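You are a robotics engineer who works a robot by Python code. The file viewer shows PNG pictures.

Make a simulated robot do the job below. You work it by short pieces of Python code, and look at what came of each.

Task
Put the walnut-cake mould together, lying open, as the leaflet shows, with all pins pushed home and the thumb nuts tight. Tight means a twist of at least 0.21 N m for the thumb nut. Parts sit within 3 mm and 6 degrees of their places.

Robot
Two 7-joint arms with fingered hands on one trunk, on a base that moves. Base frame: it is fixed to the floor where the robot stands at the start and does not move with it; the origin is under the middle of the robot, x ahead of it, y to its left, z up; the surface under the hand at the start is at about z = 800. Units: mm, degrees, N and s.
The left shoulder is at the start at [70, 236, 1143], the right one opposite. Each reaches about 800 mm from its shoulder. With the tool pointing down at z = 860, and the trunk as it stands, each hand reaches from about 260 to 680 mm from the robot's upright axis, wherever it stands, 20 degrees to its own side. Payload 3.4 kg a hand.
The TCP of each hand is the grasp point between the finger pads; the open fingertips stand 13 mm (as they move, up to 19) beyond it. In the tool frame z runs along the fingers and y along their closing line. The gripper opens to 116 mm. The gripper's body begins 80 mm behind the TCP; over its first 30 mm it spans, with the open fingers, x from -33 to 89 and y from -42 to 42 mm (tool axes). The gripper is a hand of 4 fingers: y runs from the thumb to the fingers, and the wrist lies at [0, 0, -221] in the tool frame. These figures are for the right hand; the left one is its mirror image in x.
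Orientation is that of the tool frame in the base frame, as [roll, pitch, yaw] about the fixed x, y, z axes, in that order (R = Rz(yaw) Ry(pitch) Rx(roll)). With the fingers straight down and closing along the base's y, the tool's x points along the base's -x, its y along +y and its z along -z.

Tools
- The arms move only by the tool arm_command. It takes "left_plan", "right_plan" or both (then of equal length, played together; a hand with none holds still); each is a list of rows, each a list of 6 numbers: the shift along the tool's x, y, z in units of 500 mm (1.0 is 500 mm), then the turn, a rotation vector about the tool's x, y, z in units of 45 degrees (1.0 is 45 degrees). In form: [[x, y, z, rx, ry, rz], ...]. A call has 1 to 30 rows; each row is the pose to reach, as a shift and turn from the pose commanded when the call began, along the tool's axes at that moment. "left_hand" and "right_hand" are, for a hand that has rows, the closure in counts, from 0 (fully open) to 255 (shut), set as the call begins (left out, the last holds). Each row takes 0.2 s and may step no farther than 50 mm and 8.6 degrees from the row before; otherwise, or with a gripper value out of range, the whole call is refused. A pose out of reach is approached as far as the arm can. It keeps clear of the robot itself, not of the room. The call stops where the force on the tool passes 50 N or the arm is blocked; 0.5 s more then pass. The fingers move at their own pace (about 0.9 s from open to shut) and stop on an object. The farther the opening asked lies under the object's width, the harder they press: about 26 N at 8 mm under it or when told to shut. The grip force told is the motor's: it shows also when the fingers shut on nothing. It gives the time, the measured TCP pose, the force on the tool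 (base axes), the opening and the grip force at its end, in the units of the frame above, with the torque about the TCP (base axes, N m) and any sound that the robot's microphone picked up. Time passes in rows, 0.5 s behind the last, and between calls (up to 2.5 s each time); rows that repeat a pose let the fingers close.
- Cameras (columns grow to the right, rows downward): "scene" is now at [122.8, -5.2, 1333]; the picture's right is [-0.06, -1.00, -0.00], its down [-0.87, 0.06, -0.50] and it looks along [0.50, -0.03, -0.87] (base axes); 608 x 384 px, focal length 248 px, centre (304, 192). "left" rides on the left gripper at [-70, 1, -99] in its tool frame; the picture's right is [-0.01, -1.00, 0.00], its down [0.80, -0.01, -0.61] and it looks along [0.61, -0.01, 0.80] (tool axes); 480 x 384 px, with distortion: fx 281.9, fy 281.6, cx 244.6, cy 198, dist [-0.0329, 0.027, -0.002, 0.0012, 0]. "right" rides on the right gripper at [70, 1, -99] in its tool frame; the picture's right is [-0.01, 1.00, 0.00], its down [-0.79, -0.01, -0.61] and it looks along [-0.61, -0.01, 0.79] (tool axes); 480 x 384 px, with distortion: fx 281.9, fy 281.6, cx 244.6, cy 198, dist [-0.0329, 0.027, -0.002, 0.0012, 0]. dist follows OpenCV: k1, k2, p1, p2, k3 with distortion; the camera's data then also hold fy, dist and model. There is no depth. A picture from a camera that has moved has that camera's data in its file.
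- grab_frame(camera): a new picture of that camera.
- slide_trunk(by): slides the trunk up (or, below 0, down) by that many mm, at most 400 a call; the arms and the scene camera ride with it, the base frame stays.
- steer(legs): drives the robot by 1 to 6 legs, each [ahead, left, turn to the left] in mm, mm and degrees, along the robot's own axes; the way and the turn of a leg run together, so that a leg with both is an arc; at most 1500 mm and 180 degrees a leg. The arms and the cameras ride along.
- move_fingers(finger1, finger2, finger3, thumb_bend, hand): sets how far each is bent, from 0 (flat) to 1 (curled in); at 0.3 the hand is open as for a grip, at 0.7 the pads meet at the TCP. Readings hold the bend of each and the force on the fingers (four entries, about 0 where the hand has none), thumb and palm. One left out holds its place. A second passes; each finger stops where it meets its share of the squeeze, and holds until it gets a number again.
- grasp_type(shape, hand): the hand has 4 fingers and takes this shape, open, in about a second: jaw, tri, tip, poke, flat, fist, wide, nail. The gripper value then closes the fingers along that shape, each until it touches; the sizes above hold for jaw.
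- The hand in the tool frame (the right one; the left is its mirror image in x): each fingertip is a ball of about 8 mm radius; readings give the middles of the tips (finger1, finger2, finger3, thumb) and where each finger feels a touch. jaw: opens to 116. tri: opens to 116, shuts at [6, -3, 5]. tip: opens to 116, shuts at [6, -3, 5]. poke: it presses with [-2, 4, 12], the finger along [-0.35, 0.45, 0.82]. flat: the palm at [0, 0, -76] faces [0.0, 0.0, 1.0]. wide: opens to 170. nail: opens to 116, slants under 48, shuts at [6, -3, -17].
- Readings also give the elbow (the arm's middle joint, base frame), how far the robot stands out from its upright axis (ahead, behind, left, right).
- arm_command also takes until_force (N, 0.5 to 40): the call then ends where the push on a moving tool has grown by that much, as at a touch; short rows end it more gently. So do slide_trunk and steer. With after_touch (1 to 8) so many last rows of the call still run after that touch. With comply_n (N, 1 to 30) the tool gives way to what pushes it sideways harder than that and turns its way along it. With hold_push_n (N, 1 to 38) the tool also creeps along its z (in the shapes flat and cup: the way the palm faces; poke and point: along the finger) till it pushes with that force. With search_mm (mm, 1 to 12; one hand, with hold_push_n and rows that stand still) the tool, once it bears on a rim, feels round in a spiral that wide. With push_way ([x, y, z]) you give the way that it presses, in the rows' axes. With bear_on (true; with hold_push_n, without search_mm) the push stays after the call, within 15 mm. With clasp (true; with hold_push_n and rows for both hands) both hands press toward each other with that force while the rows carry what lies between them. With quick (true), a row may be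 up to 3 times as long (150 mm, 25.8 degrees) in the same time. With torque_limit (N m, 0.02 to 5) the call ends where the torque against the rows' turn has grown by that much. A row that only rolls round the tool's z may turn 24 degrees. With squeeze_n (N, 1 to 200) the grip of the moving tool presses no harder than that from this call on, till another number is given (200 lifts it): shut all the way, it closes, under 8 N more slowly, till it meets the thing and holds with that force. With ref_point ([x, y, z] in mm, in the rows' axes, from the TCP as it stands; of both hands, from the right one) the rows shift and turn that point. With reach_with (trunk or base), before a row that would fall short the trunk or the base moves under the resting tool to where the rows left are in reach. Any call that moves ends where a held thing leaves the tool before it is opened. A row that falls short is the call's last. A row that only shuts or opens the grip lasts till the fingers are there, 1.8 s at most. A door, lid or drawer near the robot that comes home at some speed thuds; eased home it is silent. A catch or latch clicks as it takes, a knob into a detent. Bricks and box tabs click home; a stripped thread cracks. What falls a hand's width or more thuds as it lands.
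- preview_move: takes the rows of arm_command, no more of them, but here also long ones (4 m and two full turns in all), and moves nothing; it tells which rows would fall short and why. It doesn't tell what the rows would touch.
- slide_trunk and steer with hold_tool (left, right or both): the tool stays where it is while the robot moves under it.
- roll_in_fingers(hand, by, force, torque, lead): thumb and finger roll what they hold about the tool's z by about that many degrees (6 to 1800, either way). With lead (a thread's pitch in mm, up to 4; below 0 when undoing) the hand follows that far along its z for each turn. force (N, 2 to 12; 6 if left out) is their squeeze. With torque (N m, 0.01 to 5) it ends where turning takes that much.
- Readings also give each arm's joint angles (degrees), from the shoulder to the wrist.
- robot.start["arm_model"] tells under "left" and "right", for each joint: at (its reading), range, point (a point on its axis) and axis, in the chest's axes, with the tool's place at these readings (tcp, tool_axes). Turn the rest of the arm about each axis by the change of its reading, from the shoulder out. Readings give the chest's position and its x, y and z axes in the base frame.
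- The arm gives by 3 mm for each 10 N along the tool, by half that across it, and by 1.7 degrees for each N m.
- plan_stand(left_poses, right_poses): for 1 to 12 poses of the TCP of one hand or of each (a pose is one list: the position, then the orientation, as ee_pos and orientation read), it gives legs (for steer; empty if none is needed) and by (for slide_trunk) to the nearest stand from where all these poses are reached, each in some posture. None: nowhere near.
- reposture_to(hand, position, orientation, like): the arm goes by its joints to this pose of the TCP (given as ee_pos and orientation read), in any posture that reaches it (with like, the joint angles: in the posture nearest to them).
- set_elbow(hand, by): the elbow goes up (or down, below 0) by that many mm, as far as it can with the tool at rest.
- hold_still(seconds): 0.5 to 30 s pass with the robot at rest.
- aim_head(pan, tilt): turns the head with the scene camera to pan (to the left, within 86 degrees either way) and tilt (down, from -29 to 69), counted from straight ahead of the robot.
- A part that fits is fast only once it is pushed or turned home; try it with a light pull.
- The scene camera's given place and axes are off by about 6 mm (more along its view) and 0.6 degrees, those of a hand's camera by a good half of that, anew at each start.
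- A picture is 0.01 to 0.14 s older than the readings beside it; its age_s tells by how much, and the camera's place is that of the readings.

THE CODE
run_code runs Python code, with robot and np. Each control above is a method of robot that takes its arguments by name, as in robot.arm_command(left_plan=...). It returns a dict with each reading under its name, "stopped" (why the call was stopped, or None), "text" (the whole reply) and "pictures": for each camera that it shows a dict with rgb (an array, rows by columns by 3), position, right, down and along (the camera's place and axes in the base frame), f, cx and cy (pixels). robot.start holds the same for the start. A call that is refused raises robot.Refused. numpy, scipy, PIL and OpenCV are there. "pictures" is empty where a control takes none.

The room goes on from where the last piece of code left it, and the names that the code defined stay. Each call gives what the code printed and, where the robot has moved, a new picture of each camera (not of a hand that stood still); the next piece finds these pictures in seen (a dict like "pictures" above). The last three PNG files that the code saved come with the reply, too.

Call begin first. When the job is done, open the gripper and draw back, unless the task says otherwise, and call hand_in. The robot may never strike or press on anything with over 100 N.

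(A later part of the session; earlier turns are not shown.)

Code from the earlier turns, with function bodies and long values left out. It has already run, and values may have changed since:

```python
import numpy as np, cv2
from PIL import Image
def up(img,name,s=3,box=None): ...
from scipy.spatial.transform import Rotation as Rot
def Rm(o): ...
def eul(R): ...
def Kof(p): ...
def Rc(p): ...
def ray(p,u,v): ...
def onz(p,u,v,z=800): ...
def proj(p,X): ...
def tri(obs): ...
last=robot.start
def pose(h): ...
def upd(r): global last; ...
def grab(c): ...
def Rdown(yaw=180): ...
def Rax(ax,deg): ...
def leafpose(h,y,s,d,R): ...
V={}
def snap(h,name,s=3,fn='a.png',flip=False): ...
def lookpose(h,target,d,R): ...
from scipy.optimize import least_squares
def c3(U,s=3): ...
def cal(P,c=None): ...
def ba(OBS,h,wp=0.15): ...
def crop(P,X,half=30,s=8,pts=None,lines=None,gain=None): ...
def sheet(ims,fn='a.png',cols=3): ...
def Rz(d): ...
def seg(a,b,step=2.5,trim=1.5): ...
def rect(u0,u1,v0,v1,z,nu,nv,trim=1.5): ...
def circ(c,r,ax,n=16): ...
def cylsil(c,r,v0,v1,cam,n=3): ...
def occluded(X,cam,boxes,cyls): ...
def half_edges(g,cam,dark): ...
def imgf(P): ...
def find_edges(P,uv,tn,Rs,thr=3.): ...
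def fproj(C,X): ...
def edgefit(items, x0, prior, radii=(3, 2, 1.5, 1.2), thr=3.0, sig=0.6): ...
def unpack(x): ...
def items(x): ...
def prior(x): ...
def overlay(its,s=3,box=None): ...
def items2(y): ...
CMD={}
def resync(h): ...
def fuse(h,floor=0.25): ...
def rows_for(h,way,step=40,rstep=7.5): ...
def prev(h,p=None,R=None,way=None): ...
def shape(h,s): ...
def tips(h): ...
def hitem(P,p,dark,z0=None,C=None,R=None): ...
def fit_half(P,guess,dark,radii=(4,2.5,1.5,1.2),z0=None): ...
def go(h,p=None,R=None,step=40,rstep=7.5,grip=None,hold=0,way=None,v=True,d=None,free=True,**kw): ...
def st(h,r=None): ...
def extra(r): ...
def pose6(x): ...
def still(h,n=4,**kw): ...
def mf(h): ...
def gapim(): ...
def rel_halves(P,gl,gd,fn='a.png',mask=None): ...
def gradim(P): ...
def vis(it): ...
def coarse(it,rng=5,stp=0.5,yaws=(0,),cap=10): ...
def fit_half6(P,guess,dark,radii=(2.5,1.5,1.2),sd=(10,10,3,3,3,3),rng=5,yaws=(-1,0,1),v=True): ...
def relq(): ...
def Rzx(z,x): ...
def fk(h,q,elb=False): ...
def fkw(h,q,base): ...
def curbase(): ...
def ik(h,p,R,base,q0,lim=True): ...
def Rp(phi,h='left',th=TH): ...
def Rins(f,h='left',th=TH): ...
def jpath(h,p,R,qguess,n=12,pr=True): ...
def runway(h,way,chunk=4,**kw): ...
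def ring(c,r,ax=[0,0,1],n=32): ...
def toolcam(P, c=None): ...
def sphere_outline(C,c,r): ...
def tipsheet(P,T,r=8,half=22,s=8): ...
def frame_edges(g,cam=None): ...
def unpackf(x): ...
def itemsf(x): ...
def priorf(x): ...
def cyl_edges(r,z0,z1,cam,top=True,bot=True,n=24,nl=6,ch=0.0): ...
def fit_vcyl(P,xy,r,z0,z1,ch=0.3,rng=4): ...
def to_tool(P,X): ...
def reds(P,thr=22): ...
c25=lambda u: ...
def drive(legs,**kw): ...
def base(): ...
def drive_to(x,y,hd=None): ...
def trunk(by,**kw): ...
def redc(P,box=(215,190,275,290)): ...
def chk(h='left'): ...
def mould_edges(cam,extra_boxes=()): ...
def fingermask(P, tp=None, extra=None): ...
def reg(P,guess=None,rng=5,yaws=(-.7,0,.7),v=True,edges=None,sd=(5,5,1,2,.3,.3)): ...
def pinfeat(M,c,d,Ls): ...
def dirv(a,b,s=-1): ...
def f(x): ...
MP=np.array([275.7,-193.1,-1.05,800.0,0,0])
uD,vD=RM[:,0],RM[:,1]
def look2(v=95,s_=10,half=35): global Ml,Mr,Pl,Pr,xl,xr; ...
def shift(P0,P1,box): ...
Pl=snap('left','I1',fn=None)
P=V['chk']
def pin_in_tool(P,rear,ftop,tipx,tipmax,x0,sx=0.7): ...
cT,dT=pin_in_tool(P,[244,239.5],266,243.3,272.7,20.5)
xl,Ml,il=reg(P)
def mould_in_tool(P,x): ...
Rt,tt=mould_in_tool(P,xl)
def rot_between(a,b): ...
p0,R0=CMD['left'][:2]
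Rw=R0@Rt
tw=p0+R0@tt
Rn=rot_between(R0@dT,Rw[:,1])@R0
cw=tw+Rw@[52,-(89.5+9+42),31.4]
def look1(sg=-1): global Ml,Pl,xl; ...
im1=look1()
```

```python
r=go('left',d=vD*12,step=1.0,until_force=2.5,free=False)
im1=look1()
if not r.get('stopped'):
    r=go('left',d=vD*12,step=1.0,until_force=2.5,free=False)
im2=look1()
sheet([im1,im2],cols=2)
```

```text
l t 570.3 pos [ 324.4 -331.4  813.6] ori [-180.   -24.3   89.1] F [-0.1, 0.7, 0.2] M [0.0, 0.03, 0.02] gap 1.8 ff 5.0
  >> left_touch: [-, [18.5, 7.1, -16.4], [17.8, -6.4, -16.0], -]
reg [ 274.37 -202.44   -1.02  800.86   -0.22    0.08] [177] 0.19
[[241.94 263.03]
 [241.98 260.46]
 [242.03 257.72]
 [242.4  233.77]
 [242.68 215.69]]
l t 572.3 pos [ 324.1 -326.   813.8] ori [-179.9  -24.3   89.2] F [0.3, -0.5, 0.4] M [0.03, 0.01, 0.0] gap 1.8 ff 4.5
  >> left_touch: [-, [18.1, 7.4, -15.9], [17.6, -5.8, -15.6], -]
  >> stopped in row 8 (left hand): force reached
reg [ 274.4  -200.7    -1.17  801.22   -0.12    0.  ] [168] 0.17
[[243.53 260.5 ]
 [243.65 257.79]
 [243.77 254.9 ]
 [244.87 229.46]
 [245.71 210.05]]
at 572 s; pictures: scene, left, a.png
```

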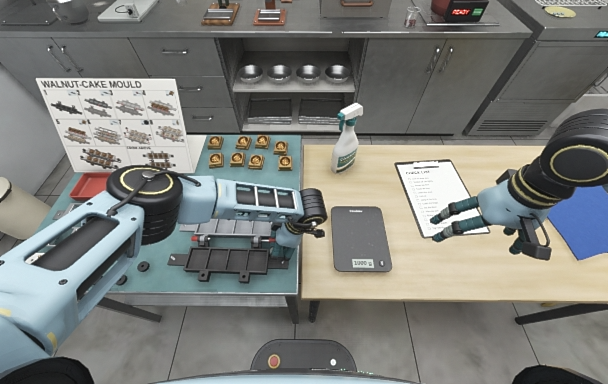

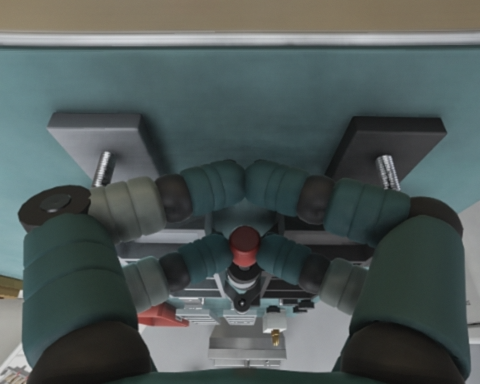

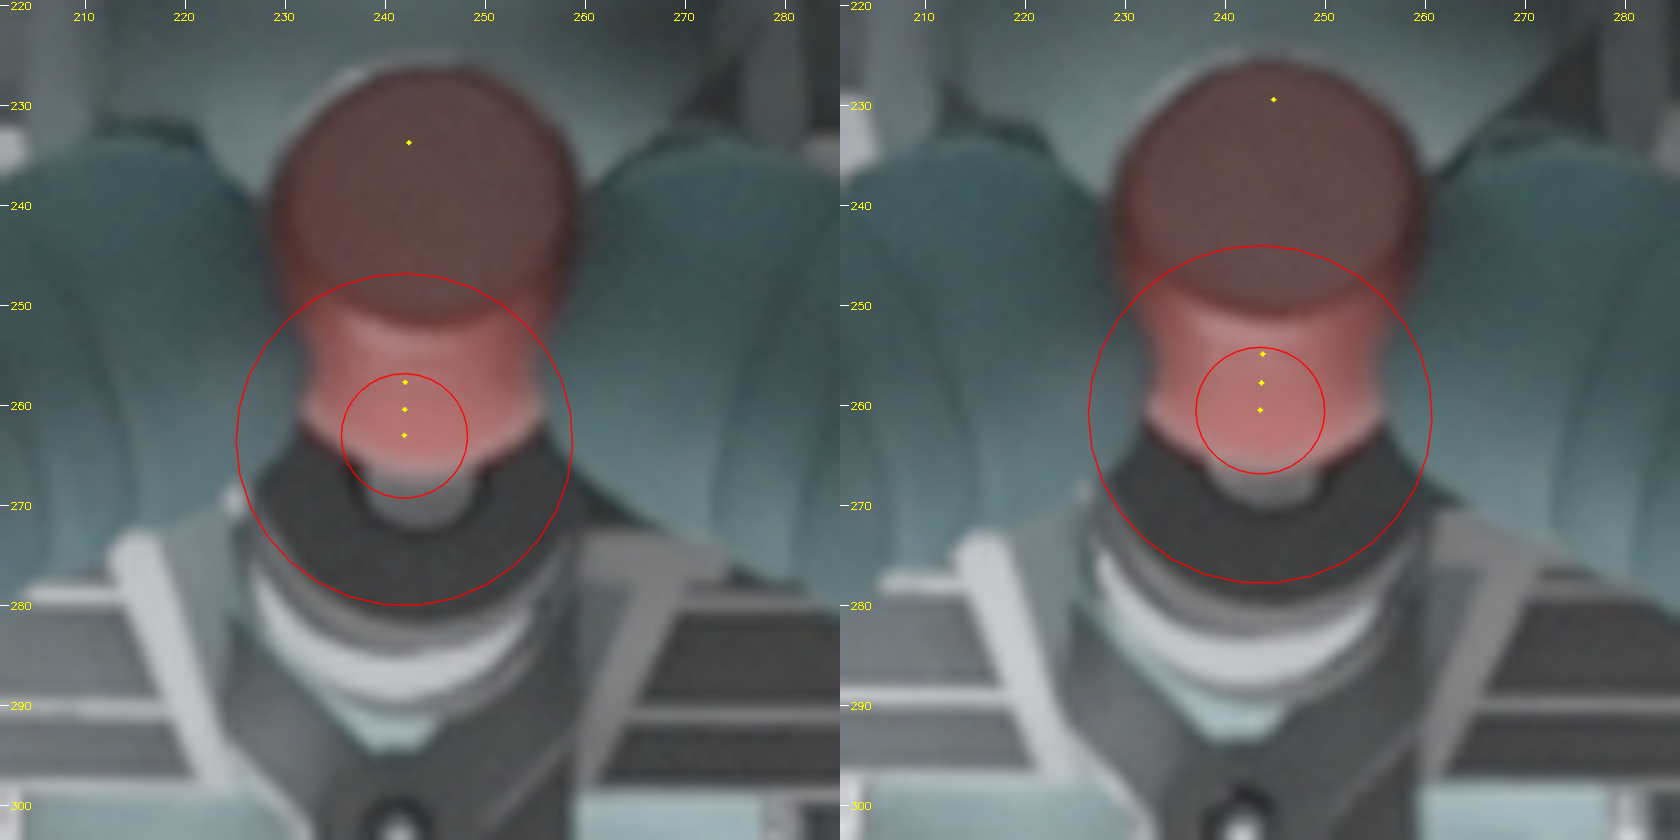

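```python
import inspect, time
im=look1()
Image.fromarray(im).save('a.png')
P=snap('left','tmp',fn='b.png',s=2)
S=grab('scene'); up(S['rgb'],'c.png',2)
print(xl, MP)
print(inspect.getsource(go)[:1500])
```

```text
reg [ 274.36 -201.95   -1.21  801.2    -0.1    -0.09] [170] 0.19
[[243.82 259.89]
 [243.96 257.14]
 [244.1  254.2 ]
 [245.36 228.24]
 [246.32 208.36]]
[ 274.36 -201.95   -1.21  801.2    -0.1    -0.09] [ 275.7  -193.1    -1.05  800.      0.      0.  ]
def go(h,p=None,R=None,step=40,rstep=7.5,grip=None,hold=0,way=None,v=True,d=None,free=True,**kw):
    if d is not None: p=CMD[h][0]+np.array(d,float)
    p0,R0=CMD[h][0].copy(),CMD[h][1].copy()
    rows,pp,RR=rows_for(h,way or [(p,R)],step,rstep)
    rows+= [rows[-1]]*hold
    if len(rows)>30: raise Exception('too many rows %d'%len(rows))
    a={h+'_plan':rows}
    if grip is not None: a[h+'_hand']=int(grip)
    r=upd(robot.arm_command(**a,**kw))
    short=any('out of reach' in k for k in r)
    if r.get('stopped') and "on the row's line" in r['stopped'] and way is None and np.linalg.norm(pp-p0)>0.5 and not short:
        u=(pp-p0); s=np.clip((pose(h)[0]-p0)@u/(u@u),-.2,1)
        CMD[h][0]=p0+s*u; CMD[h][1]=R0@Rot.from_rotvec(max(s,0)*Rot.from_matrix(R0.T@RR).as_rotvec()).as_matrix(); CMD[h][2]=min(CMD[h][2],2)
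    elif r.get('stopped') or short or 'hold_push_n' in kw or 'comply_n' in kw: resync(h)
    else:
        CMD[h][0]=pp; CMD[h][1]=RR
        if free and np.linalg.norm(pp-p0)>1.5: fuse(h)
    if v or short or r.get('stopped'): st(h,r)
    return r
at 572 s; pictures: a.png, b.png, c.png
```

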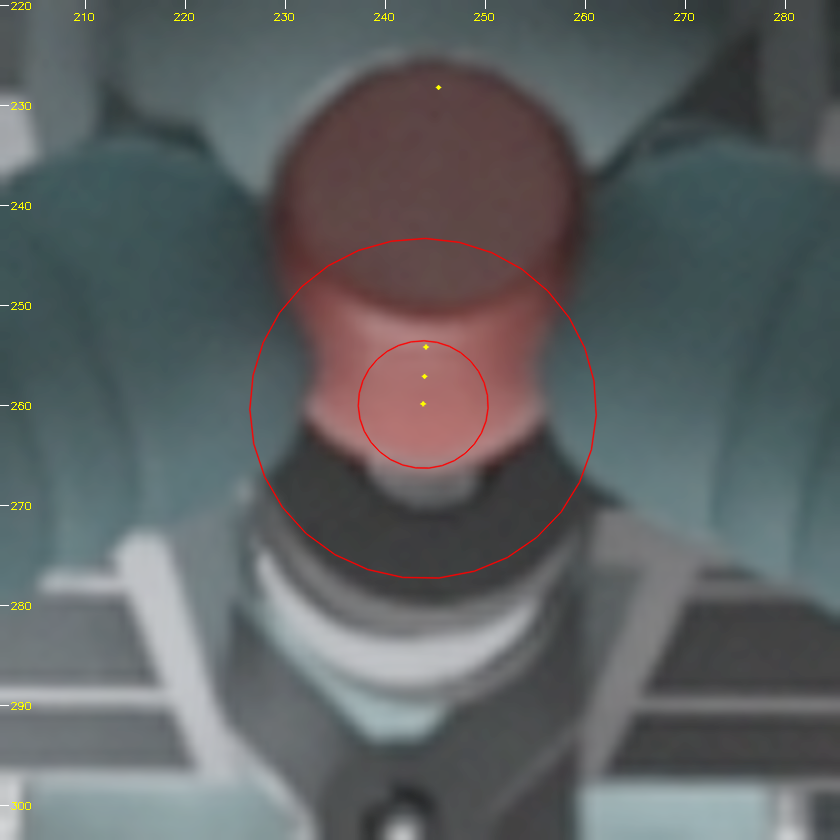

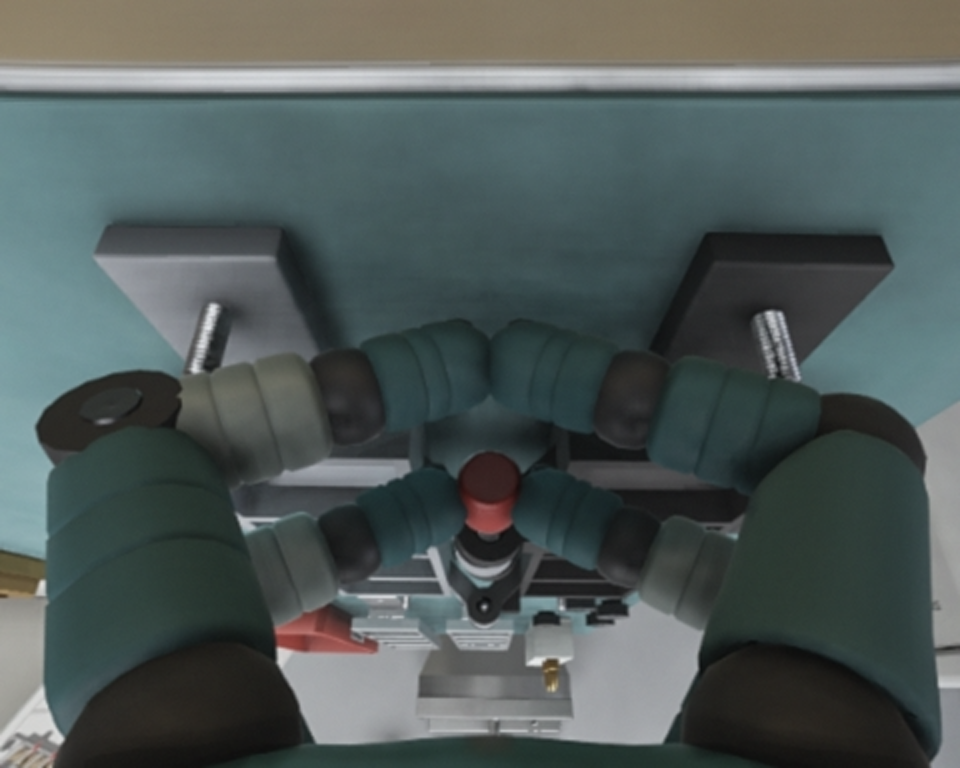

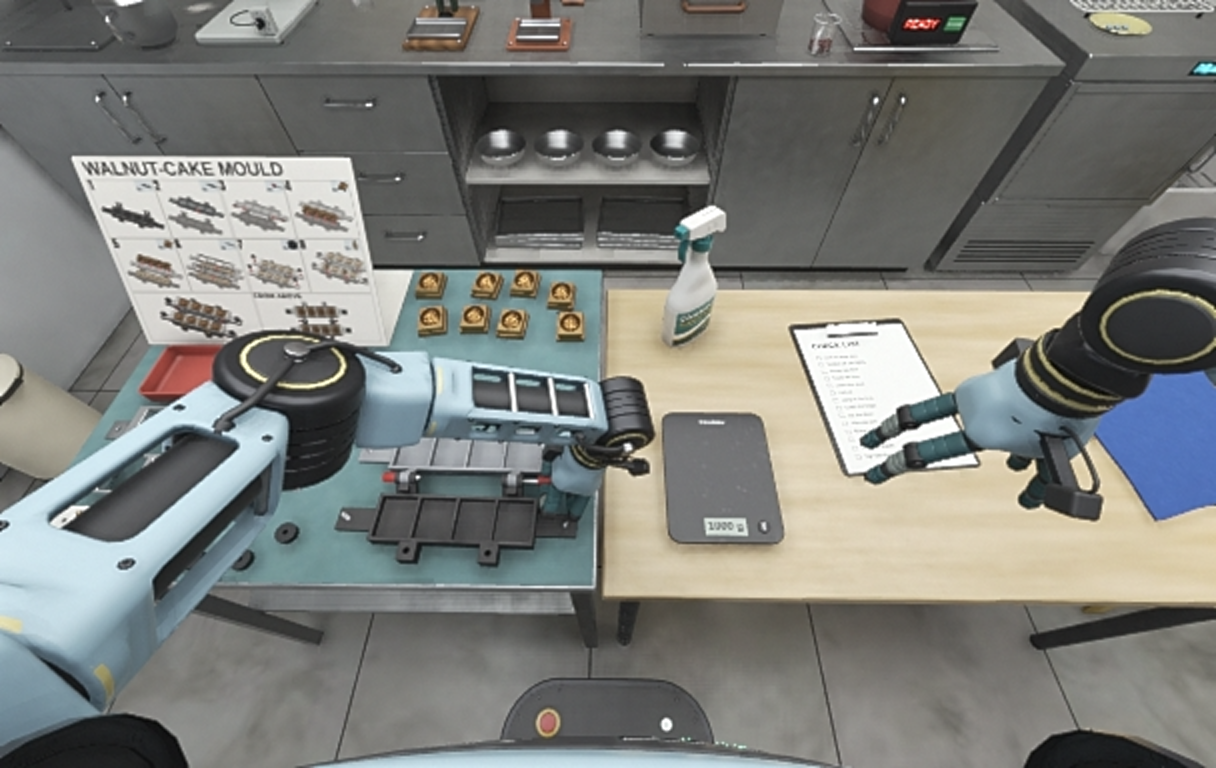

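```python
r=go('left',d=vD*8,step=1.0,until_force=4.5,free=False,hold=2)
print(r['left_touch'],r['left_finger forces'])
im=look1()
Image.fromarray(im).save('a.png')
S=grab('scene'); Image.fromarray(cv2.resize(S['rgb'][215:275,180:310],None,fx=8,fy=8,interpolation=cv2.INTER_CUBIC)).save('b.png')
```

```text
l t 574.5 pos [ 325.1 -319.1  813.2] ori [180.  -24.3  89.2] F [-1.0, -2.5, 1.3] M [0.04, 0.02, 0.0] gap 0.3 ff 4.5
  >> left_touch: [-, [15.5, 6.4, -13.0], [16.6, -5.7, -11.8], -]
[None, [15.5, 6.4, -13.0], [16.6, -5.7, -11.8], None] [0.1, 2.6, 3.4, 0.0, 0.1, 0.1]
reg [ 274.55 -200.67   -1.24  800.76    0.03    0.14] [163] 0.21
[[243.12 255.55]
 [243.24 252.56]
 [243.37 249.36]
 [244.53 220.87]
 [245.44 198.71]]
at 575 s; pictures: scene, left, a.png, b.png
```

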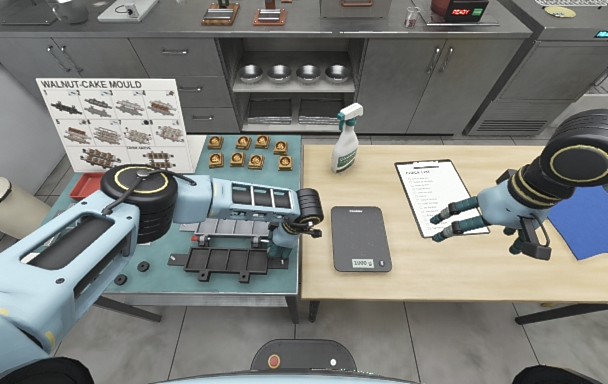

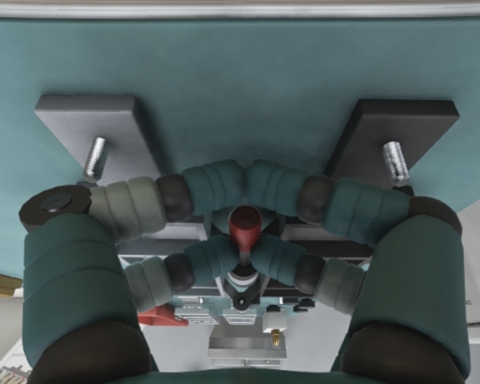

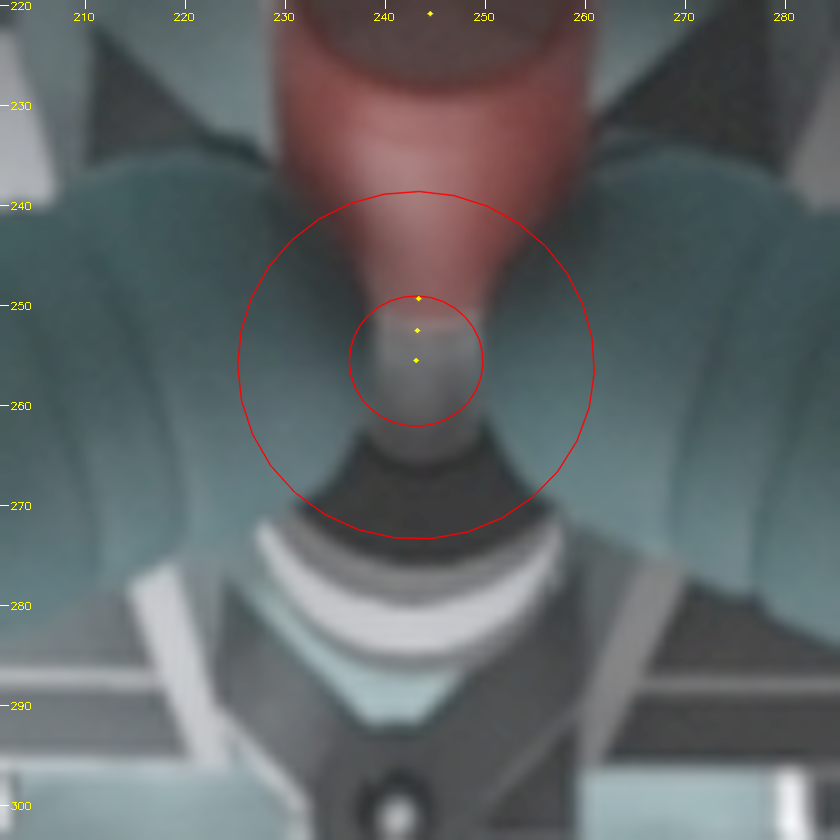

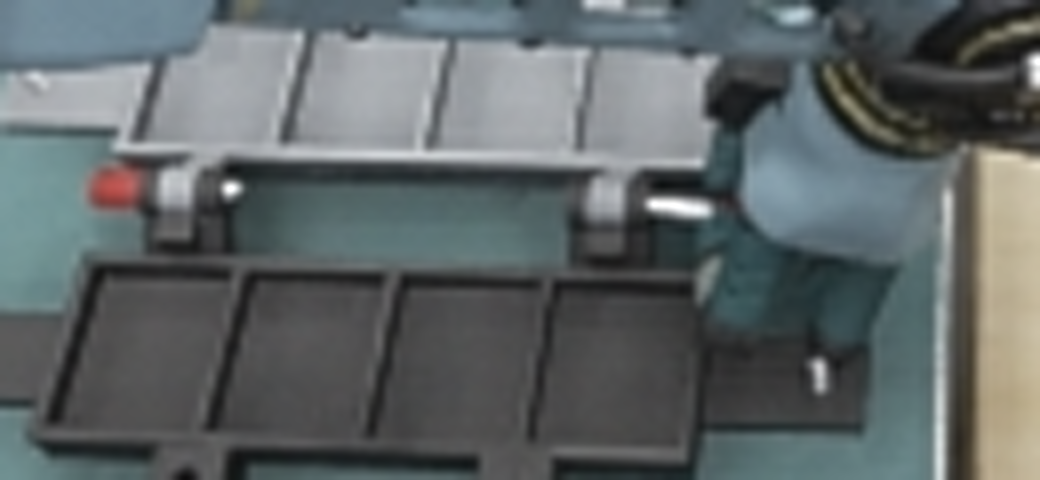

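```python
C=cal(Pl)
for yy in (-193,-195,-197):
    R_,t_=pose6(np.array([275.2,yy,-1.15,800,0,0]))
    W=lambda p:(R_@np.array(p,float).T).T+t_
    print('y',yy,'ringtop',fproj(C,W([[52,-89.5,40.2]])), 'hole top',fproj(C,W([[52,-89.5,34.4]])),'stud',fproj(C,W([[0,-151.7,22.5],[104.15,-151.7,22.5],[0,-166.6,6]])).ravel())
    for L in (18,22,26,30):
        print('   L',L,fproj(C,W([[52,-89.5-L,38.1],[52,-89.5-L-17.4,38.1],[52,-89.5-L-17.4,24.7]]))[:,1])
Image.fromarray(crop(Pl,[244,245],55,8,gain=0.6)).save('a.png')
```

```text
y -193 ringtop [[241.69 275.77]] hole top [[241.82 264.42]] stud [395.82 184.15  89.53 179.78 405.98 116.41]
   L 18 [262.28 250.7  219.69]
   L 22 [259.88 247.57 215.76]
   L 26 [257.33 244.23 211.57]
   L 30 [254.63 240.65 207.11]
y -195 ringtop [[241.63 274.88]] hole top [[241.77 263.41]] stud [398.62 181.1   86.58 176.62 409.16 111.82]
   L 18 [261.09 249.16 217.75]
   L 22 [258.62 245.93 213.7 ]
   L 26 [256.   242.47 209.38]
   L 30 [253.21 238.76 204.76]
y -197 ringtop [[241.57 273.97]] hole top [[241.71 262.37]] stud [401.52 177.93  83.52 173.34 412.47 107.05]
   L 18 [259.88 247.57 215.76]
   L 22 [257.33 244.23 211.57]
   L 26 [254.63 240.65 207.11]
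   L 30 [251.75 236.8  202.34]
at 575 s; pictures: a.png
```

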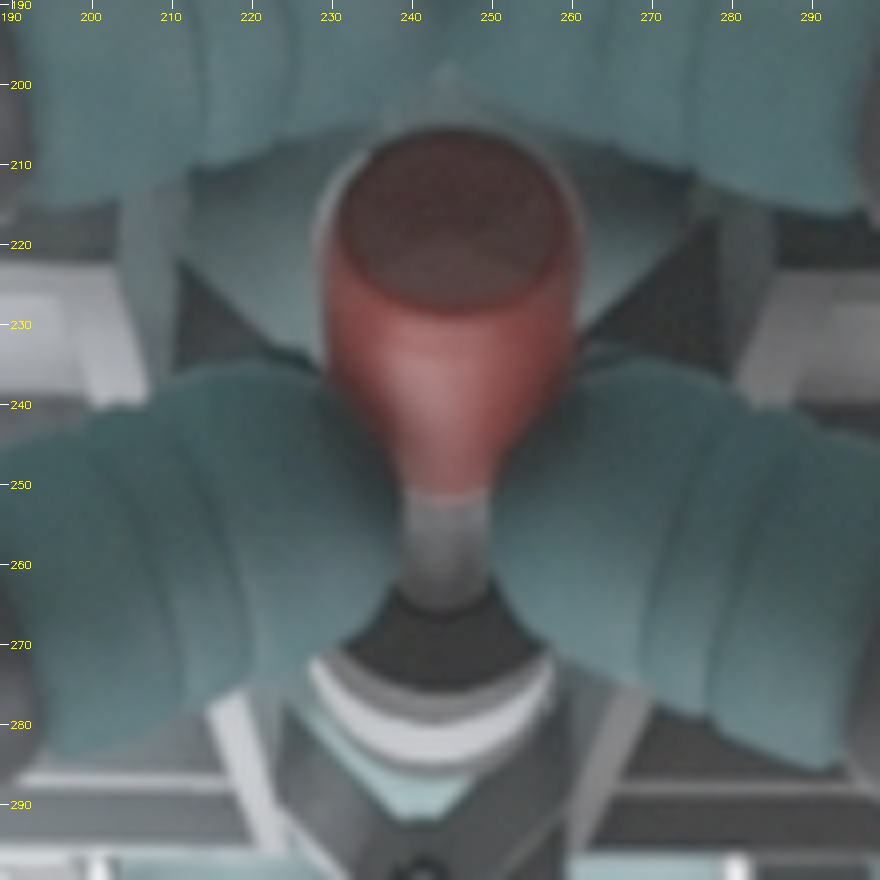

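```python
r=go('left',d=[0,0,0],grip=195,hold=4,free=False)
P=snap('left','tmp',fn=None); a=crop(P,[244,245],55,6,gain=0.6)
r=go('left',d=-vD*14+[0,0,2],step=5,free=False,hold=1)
P=snap('left','tmp',fn=None); b=crop(P,[244,255],55,6,gain=0.6)
sheet([a,b],cols=2)
S=grab('scene'); Image.fromarray(cv2.resize(S['rgb'][215:275,180:310],None,fx=8,fy=8,interpolation=cv2.INTER_CUBIC)).save('b.png')
```

```text
l t 576.8 pos [ 324.5 -318.5  813.7] ori [-180.   -24.1   89.1] F [-0.6, -0.4, 0.2] M [0.03, 0.01, 0.0] gap 27.0 ff 0.0
l t 577.9 pos [ 324.2 -332.1  815.2] ori [-179.9  -24.3   89. ] F [-0.6, 0.1, -0.7] M [0.0, 0.01, -0.02] gap 27.0 ff 0.0
at 578 s; pictures: scene, left, a.png, b.png
```

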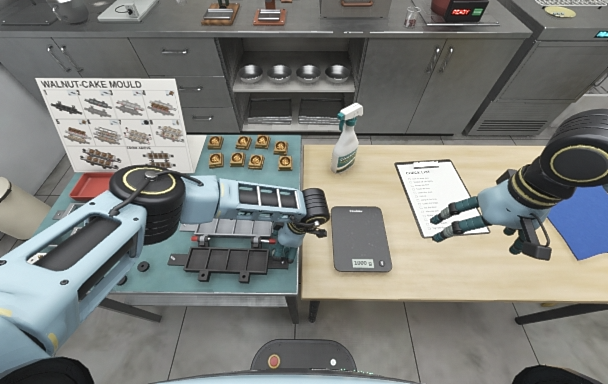

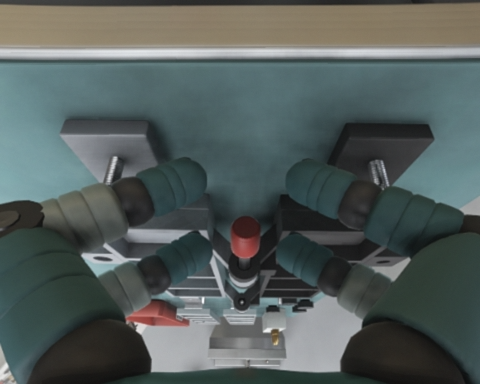

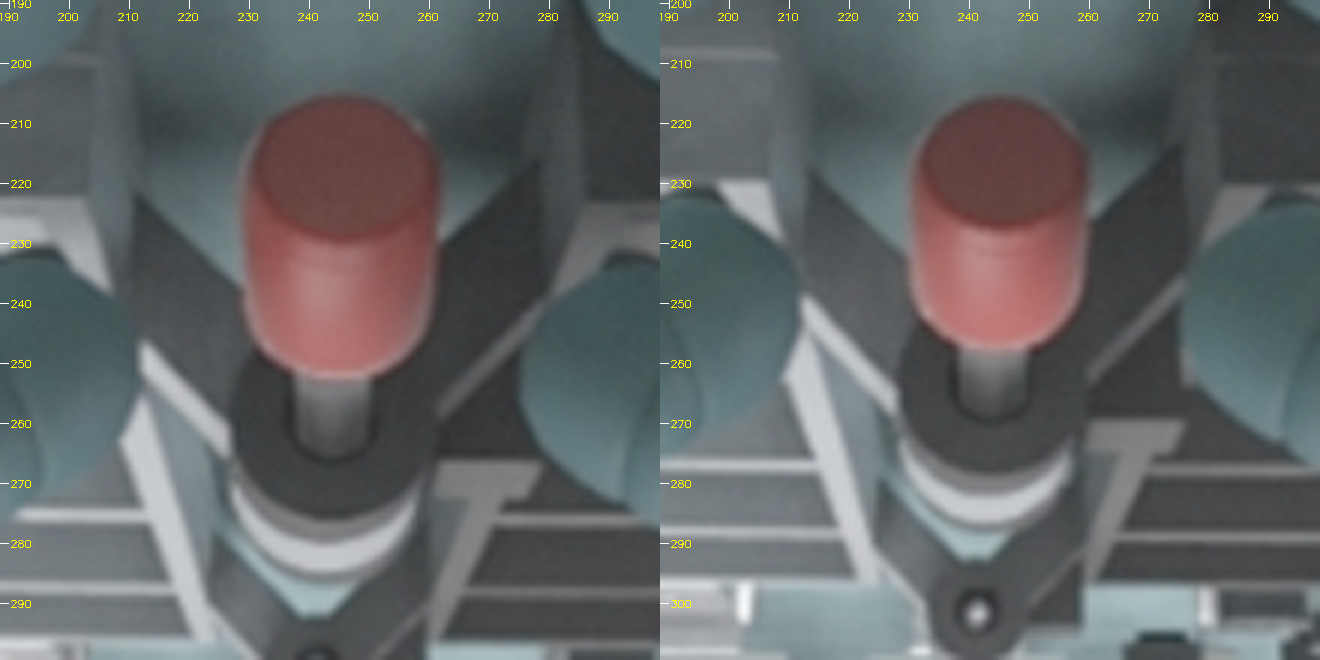

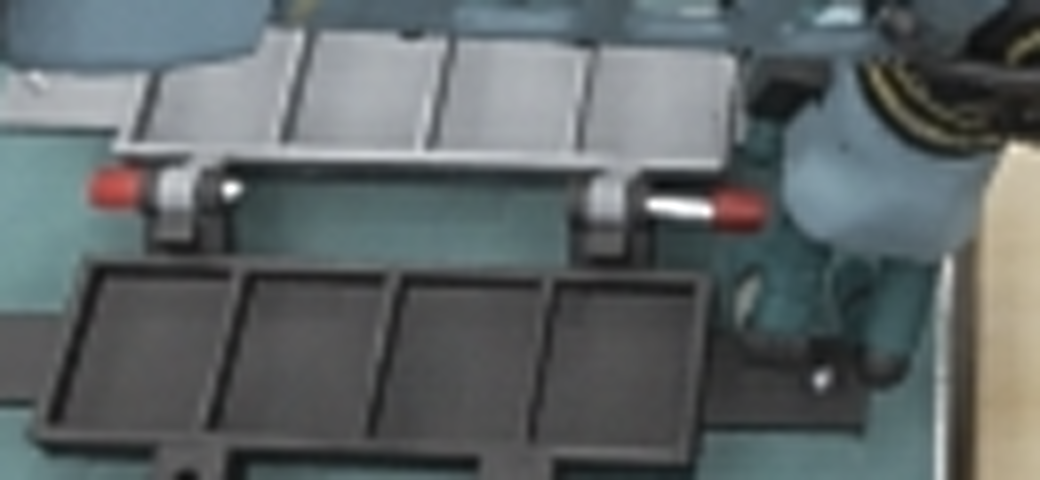

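```python
Rp=Rm([180,-8,89.0])
TIP=np.array([19,0,-18.])
r=go('left',d=-vD*14+[0,0,8],step=8,free=True)
tgt=np.array([324.6,-325.4-16,827.5])
r=go('left',tgt-Rp@TIP+[0,0,8],Rp,step=8,rstep=4,hold=1)
r=go('left',d=[0,0,0],grip=255,hold=5,free=False)
r=go('left',tgt-Rp@TIP,Rp,step=4,hold=1,until_force=3)
print(r['left_fingertips'])
P=snap('left','tmp',fn='b.png',s=2); a=crop(P,[244,255],70,6,gain=0.6); sheet([a],cols=1)
```

```text
l t 578.8 pos [ 324.7 -345.5  823.6] ori [-179.9  -24.2   89.1] F [-0.2, 0.1, -0.5] M [0.01, 0.01, 0.01] gap 27.0 ff 0.1
l t 580.4 pos [ 323.8 -358.2  815.5] ori [180.   -8.3  89.1] F [-0.9, 0.2, -0.7] M [0.01, -0.03, -0.02] gap 27.0 ff 0.0
l t 582.6 pos [ 323.7 -358.   815.4] ori [180.   -8.3  89.1] F [0.3, 0.3, -0.3] M [0.0, 0.02, -0.03] gap 0.0 ff 5.0
l t 583.7 pos [ 323.7 -357.4  807. ] ori [-179.8   -7.9   89.1] F [-0.1, -0.6, 0.2] M [-0.01, -0.02, 0.01] gap 0.0 ff 5.1
[[-19.3, 6.8, -17.3], [18.6, 6.1, -17.7], [19.0, -5.9, -17.0], [-19.2, -5.7, -17.4]]
at 584 s; pictures: scene, left, b.png, a.png
```

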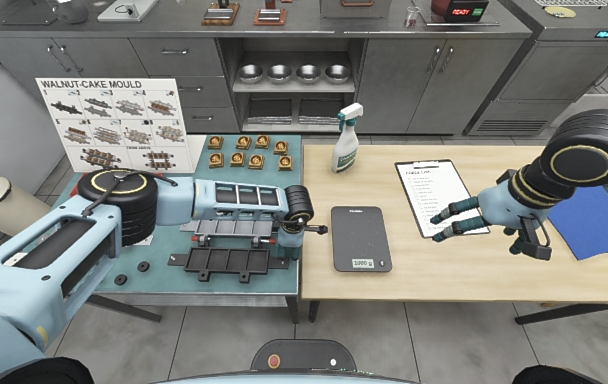

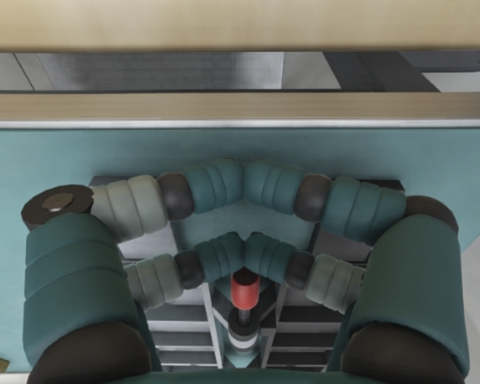

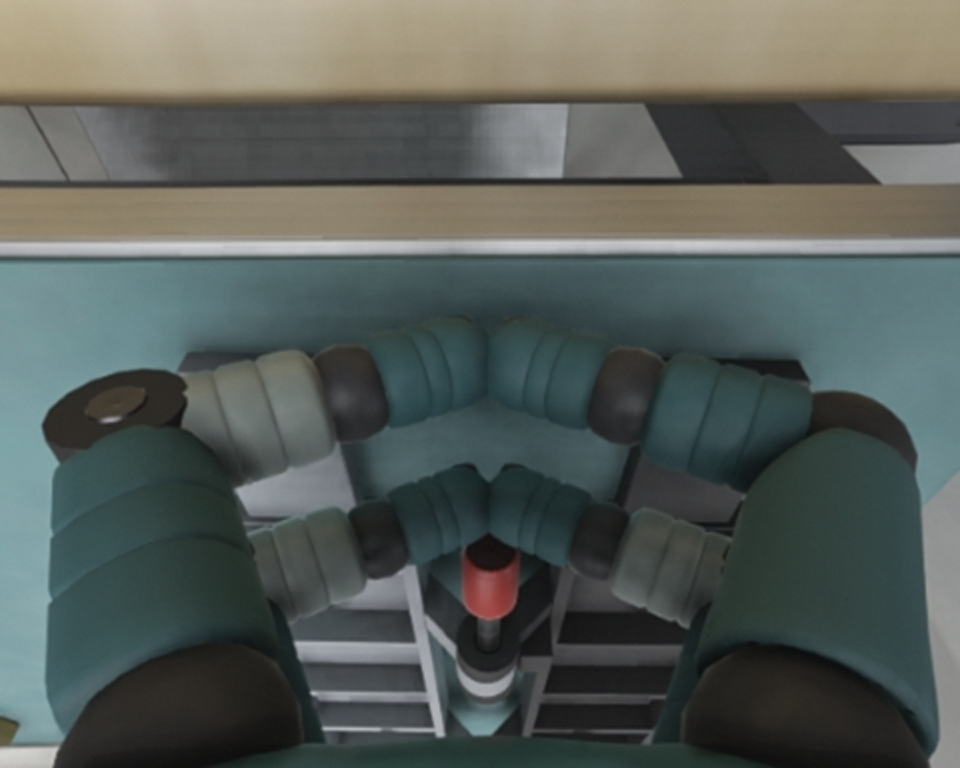

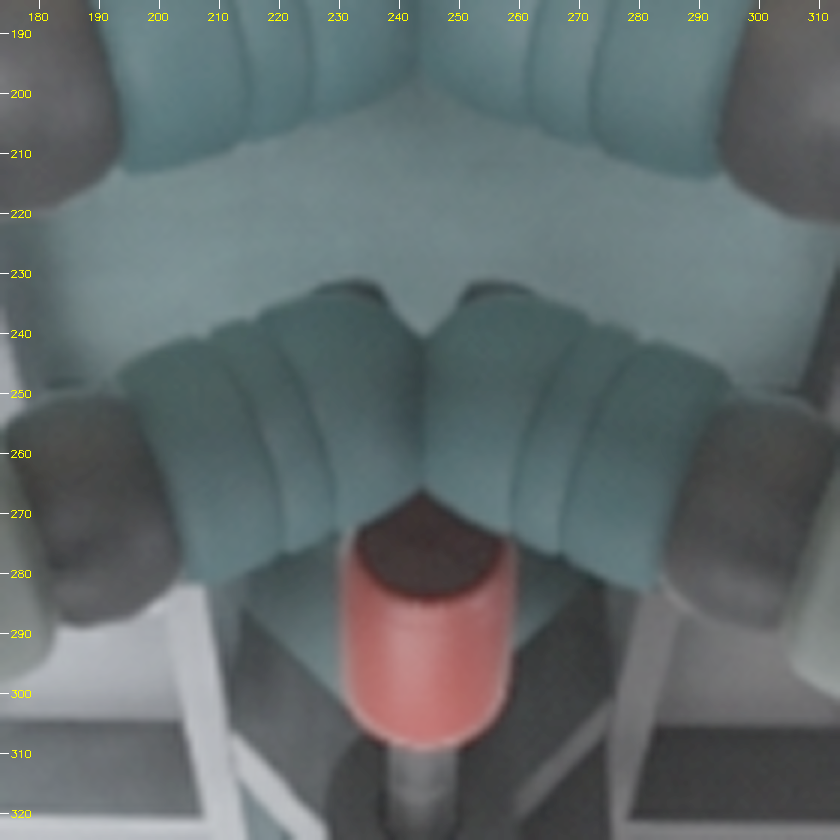

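```python
r=go('left',d=vD*12,step=1.0,until_force=1.5,free=False,hold=2)
print(r['left_touch'],r['left_finger forces'])
P=snap('left','tmp',fn=None); a=crop(P,[244,275],55,6,gain=0.6)
r=go('left',d=vD*4+[0,0,3.5],step=0.7,until_force=4,free=False,hold=2)
print(r['left_touch'],r['left_finger forces'],mf('left'))
P=snap('left','tmp',fn=None); b=crop(P,[244,275],55,6,gain=0.6); sheet([a,b],cols=2)
S=grab('scene'); Image.fromarray(cv2.resize(S['rgb'][215:275,180:310],None,fx=8,fy=8,interpolation=cv2.INTER_CUBIC)).save('b.png')
```

```text
l t 586.6 pos [ 323.6 -346.9  805.6] ori [-179.9   -7.9   89.1] F [-0.4, -0.5, -0.4] M [0.02, -0.01, 0.0] gap 0.0 ff 5.0
Traceback (most recent call last):
  File "code107", line 3, in <module>
    print(r['left_touch'],r['left_finger forces'])
          ~^^^^^^^^^^^^^^
KeyError: 'left_touch'
at 587 s; pictures: scene, left
```

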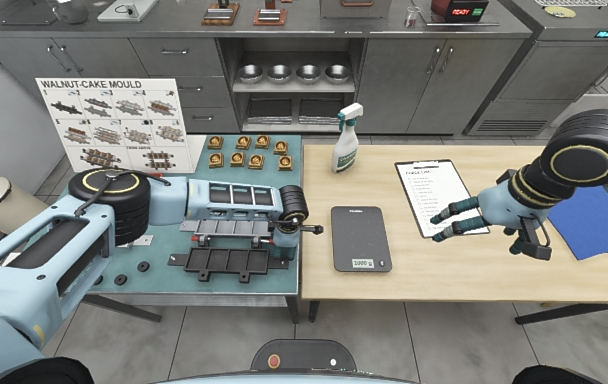

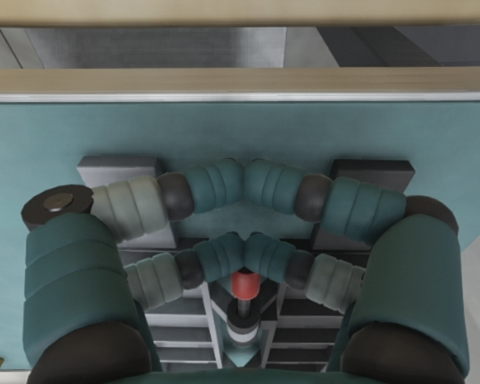

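```python
def scn(box=(180,215,310,275),s=8,fn='b.png'):
    S=grab('scene'); Image.fromarray(cv2.resize(S['rgb'][box[1]:box[3],box[0]:box[2]],None,fx=s,fy=s,interpolation=cv2.INTER_CUBIC)).save(fn); return S
P=snap('left','tmp',fn=None); a=crop(P,[244,295],55,7,gain=0.6); sheet([a],cols=1)
scn()
print(last['left_finger forces'],mf('left'),CMD['left'][0])
```

```text
[0.0, 0.1, 0.0, 0.1, 0.1, 0.0] [ 0.09 -1.23  0.44] [ 324.38 -345.63  807.02]
at 587 s; pictures: a.png, b.png
```

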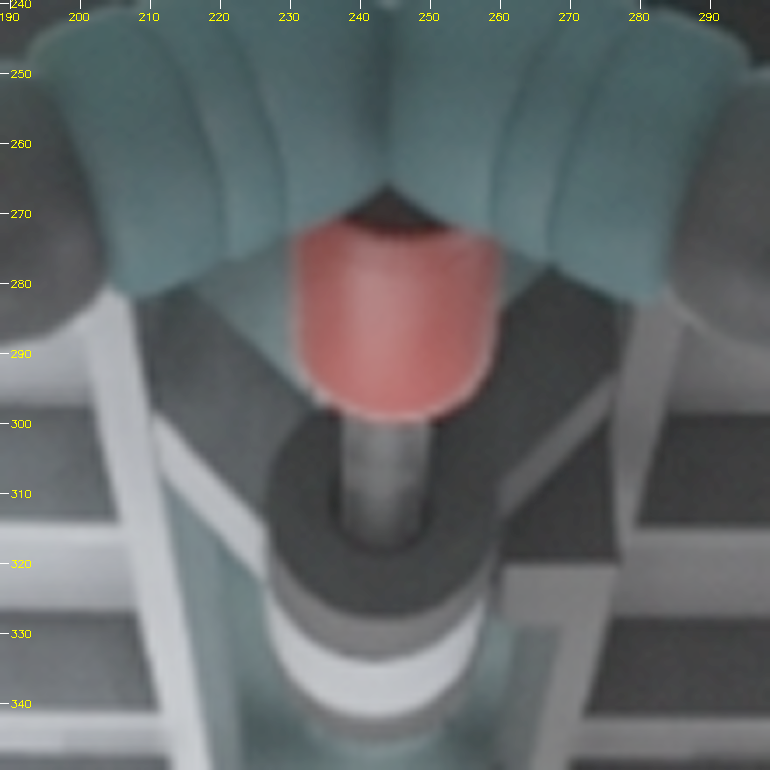

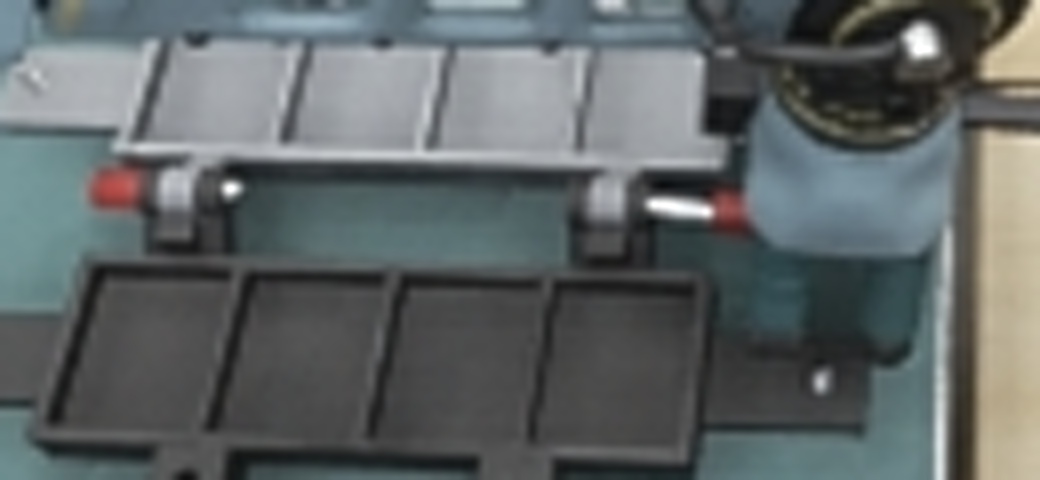

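```python
r=go('left',d=vD*4+[0,0,3.5],step=0.7,until_force=4,free=False,hold=3)
print(r.get('left_touch'),r['left_finger forces'],mf('left'))
P=snap('left','tmp',fn=None); a=crop(P,[244,295],55,7,gain=0.6); sheet([a],cols=1)
scn();
```

```text
l t 589.0 pos [ 324.1 -340.6  810.6] ori [-179.9   -7.9   89.1] F [0.5, 0.2, -0.5] M [-0.01, 0.0, -0.04] gap 0.0 ff 5.1
None [0.0, 0.0, 0.1, 0.0, 0.0, 0.0] [ 0.16  0.19 -0.32]
at 589 s; pictures: scene, left, a.png, b.png
```

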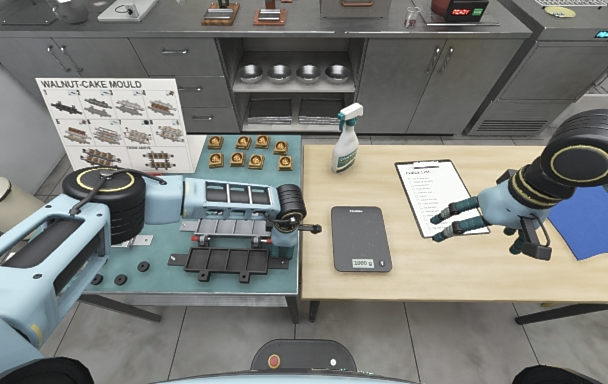

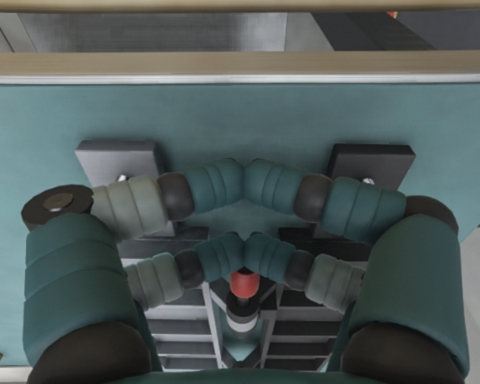

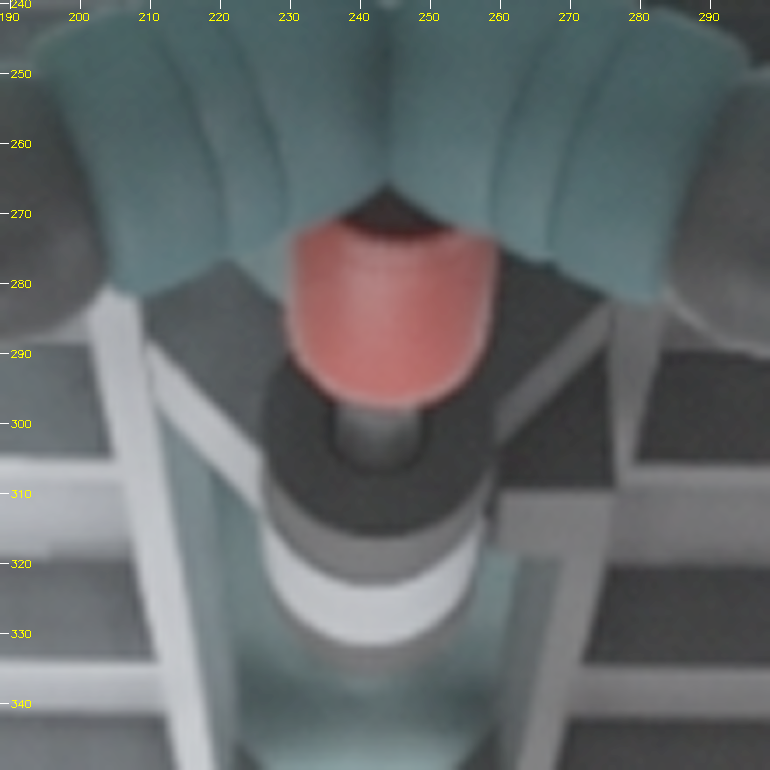

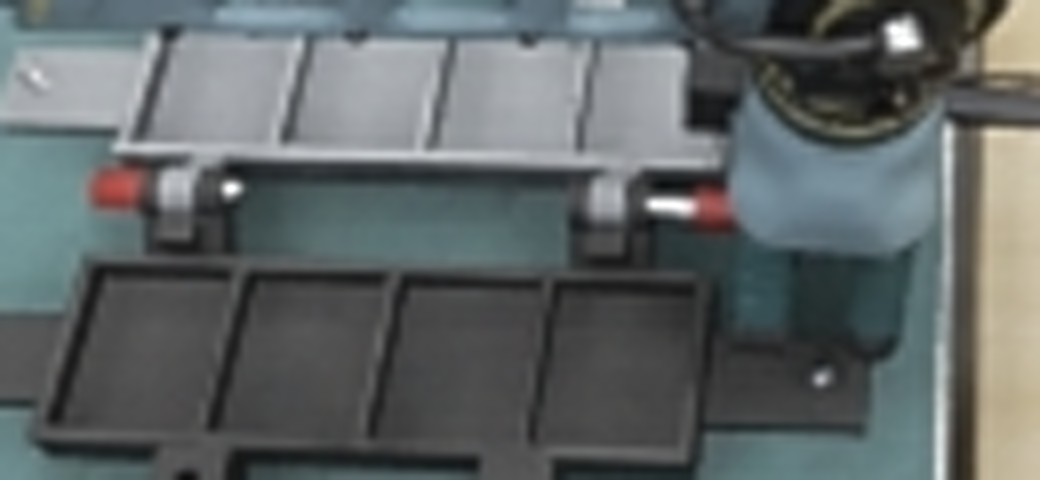

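```python
r=go('left',d=vD*22,step=1.0,until_force=5,free=False,hold=3)
print(r.get('left_touch'),r['left_finger forces'],mf('left'))
P=snap('left','tmp',fn=None); a=crop(P,[244,295],55,7,gain=0.6); sheet([a],cols=1)
scn();
```

```text
l t 593.7 pos [ 324.1 -325.4  810.1] ori [-179.9   -7.9   89.1] F [-0.2, -1.6, 0.7] M [0.06, 0.07, -0.01] gap 0.0 ff 5.0
  >> stopped in row 21 (left hand): force reached
None [0.1, 0.1, 0.1, 0.1, 0.0, 0.1] None
at 594 s; pictures: scene, left, a.png, b.png
```

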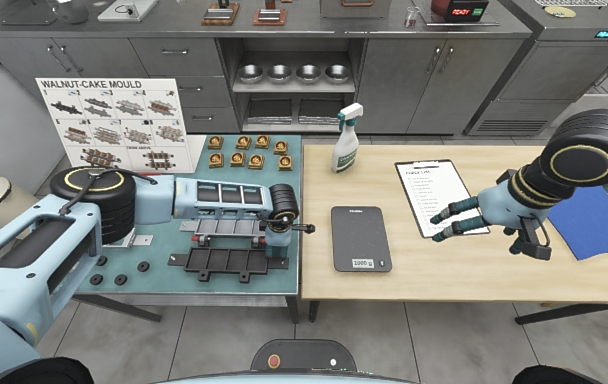

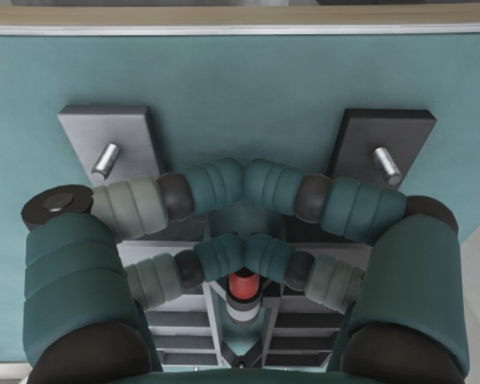

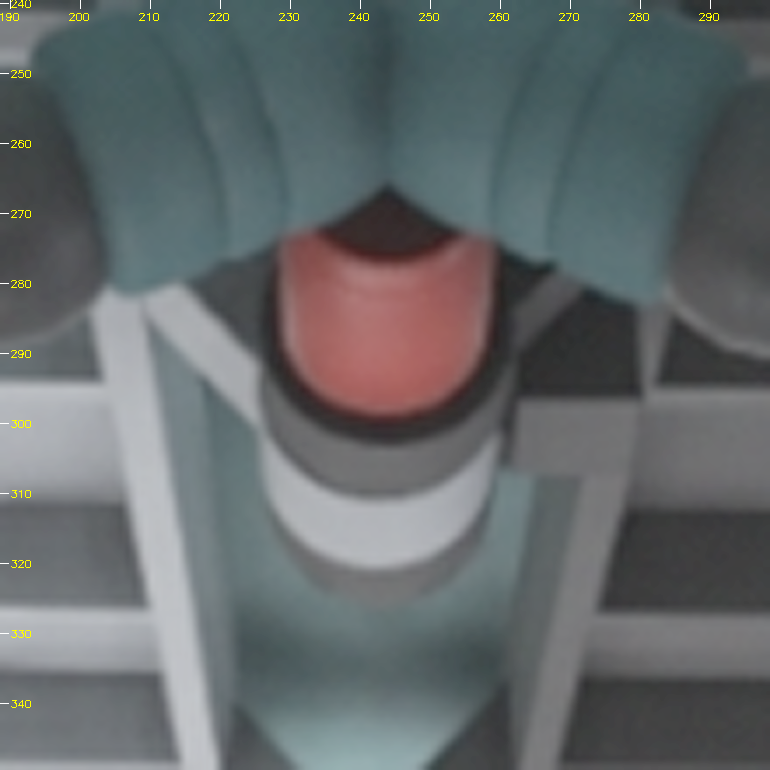

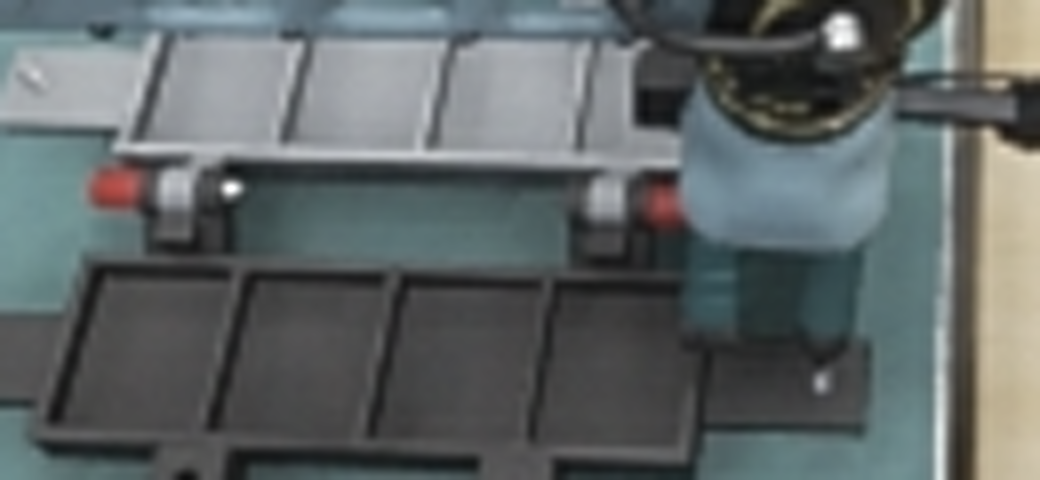

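```python
r=go('left',d=-vD*6,step=3,free=False)
r=go('left',d=[0,0,70],step=20)
r=go('left',d=[0,0,0],grip=0,hold=3)
r=go('left',[325,-215,900],Rm([180,10,89]),step=30,hold=1)
P=snap('left','H1',fn='a.png',s=2)
scn();
```

```text
l t 594.7 pos [ 323.8 -331.1  810.3] ori [-179.8   -7.9   89.1] F [-0.8, -0.3, 0.1] M [0.01, 0.0, 0.01] gap 0.0 ff 4.6
l t 595.9 pos [ 324.1 -329.   879.6] ori [180.   -7.8  89.1] F [-0.7, 0.6, -0.2] M [0.02, 0.0, -0.02] gap 0.0 ff 4.8
l t 597.4 pos [ 324.4 -329.2  879.5] ori [180.   -7.8  89.1] F [0.1, -0.6, -0.4] M [0.04, 0.0, 0.0] gap 115.5 ff 0.1
l t 599.0 pos [ 325.8 -213.5  900.3] ori [179.9  10.   88.9] F [0.7, 0.3, 0.0] M [-0.01, -0.01, -0.03] gap 115.5 ff 0.1
at 599 s; pictures: scene, left, a.png, b.png
```

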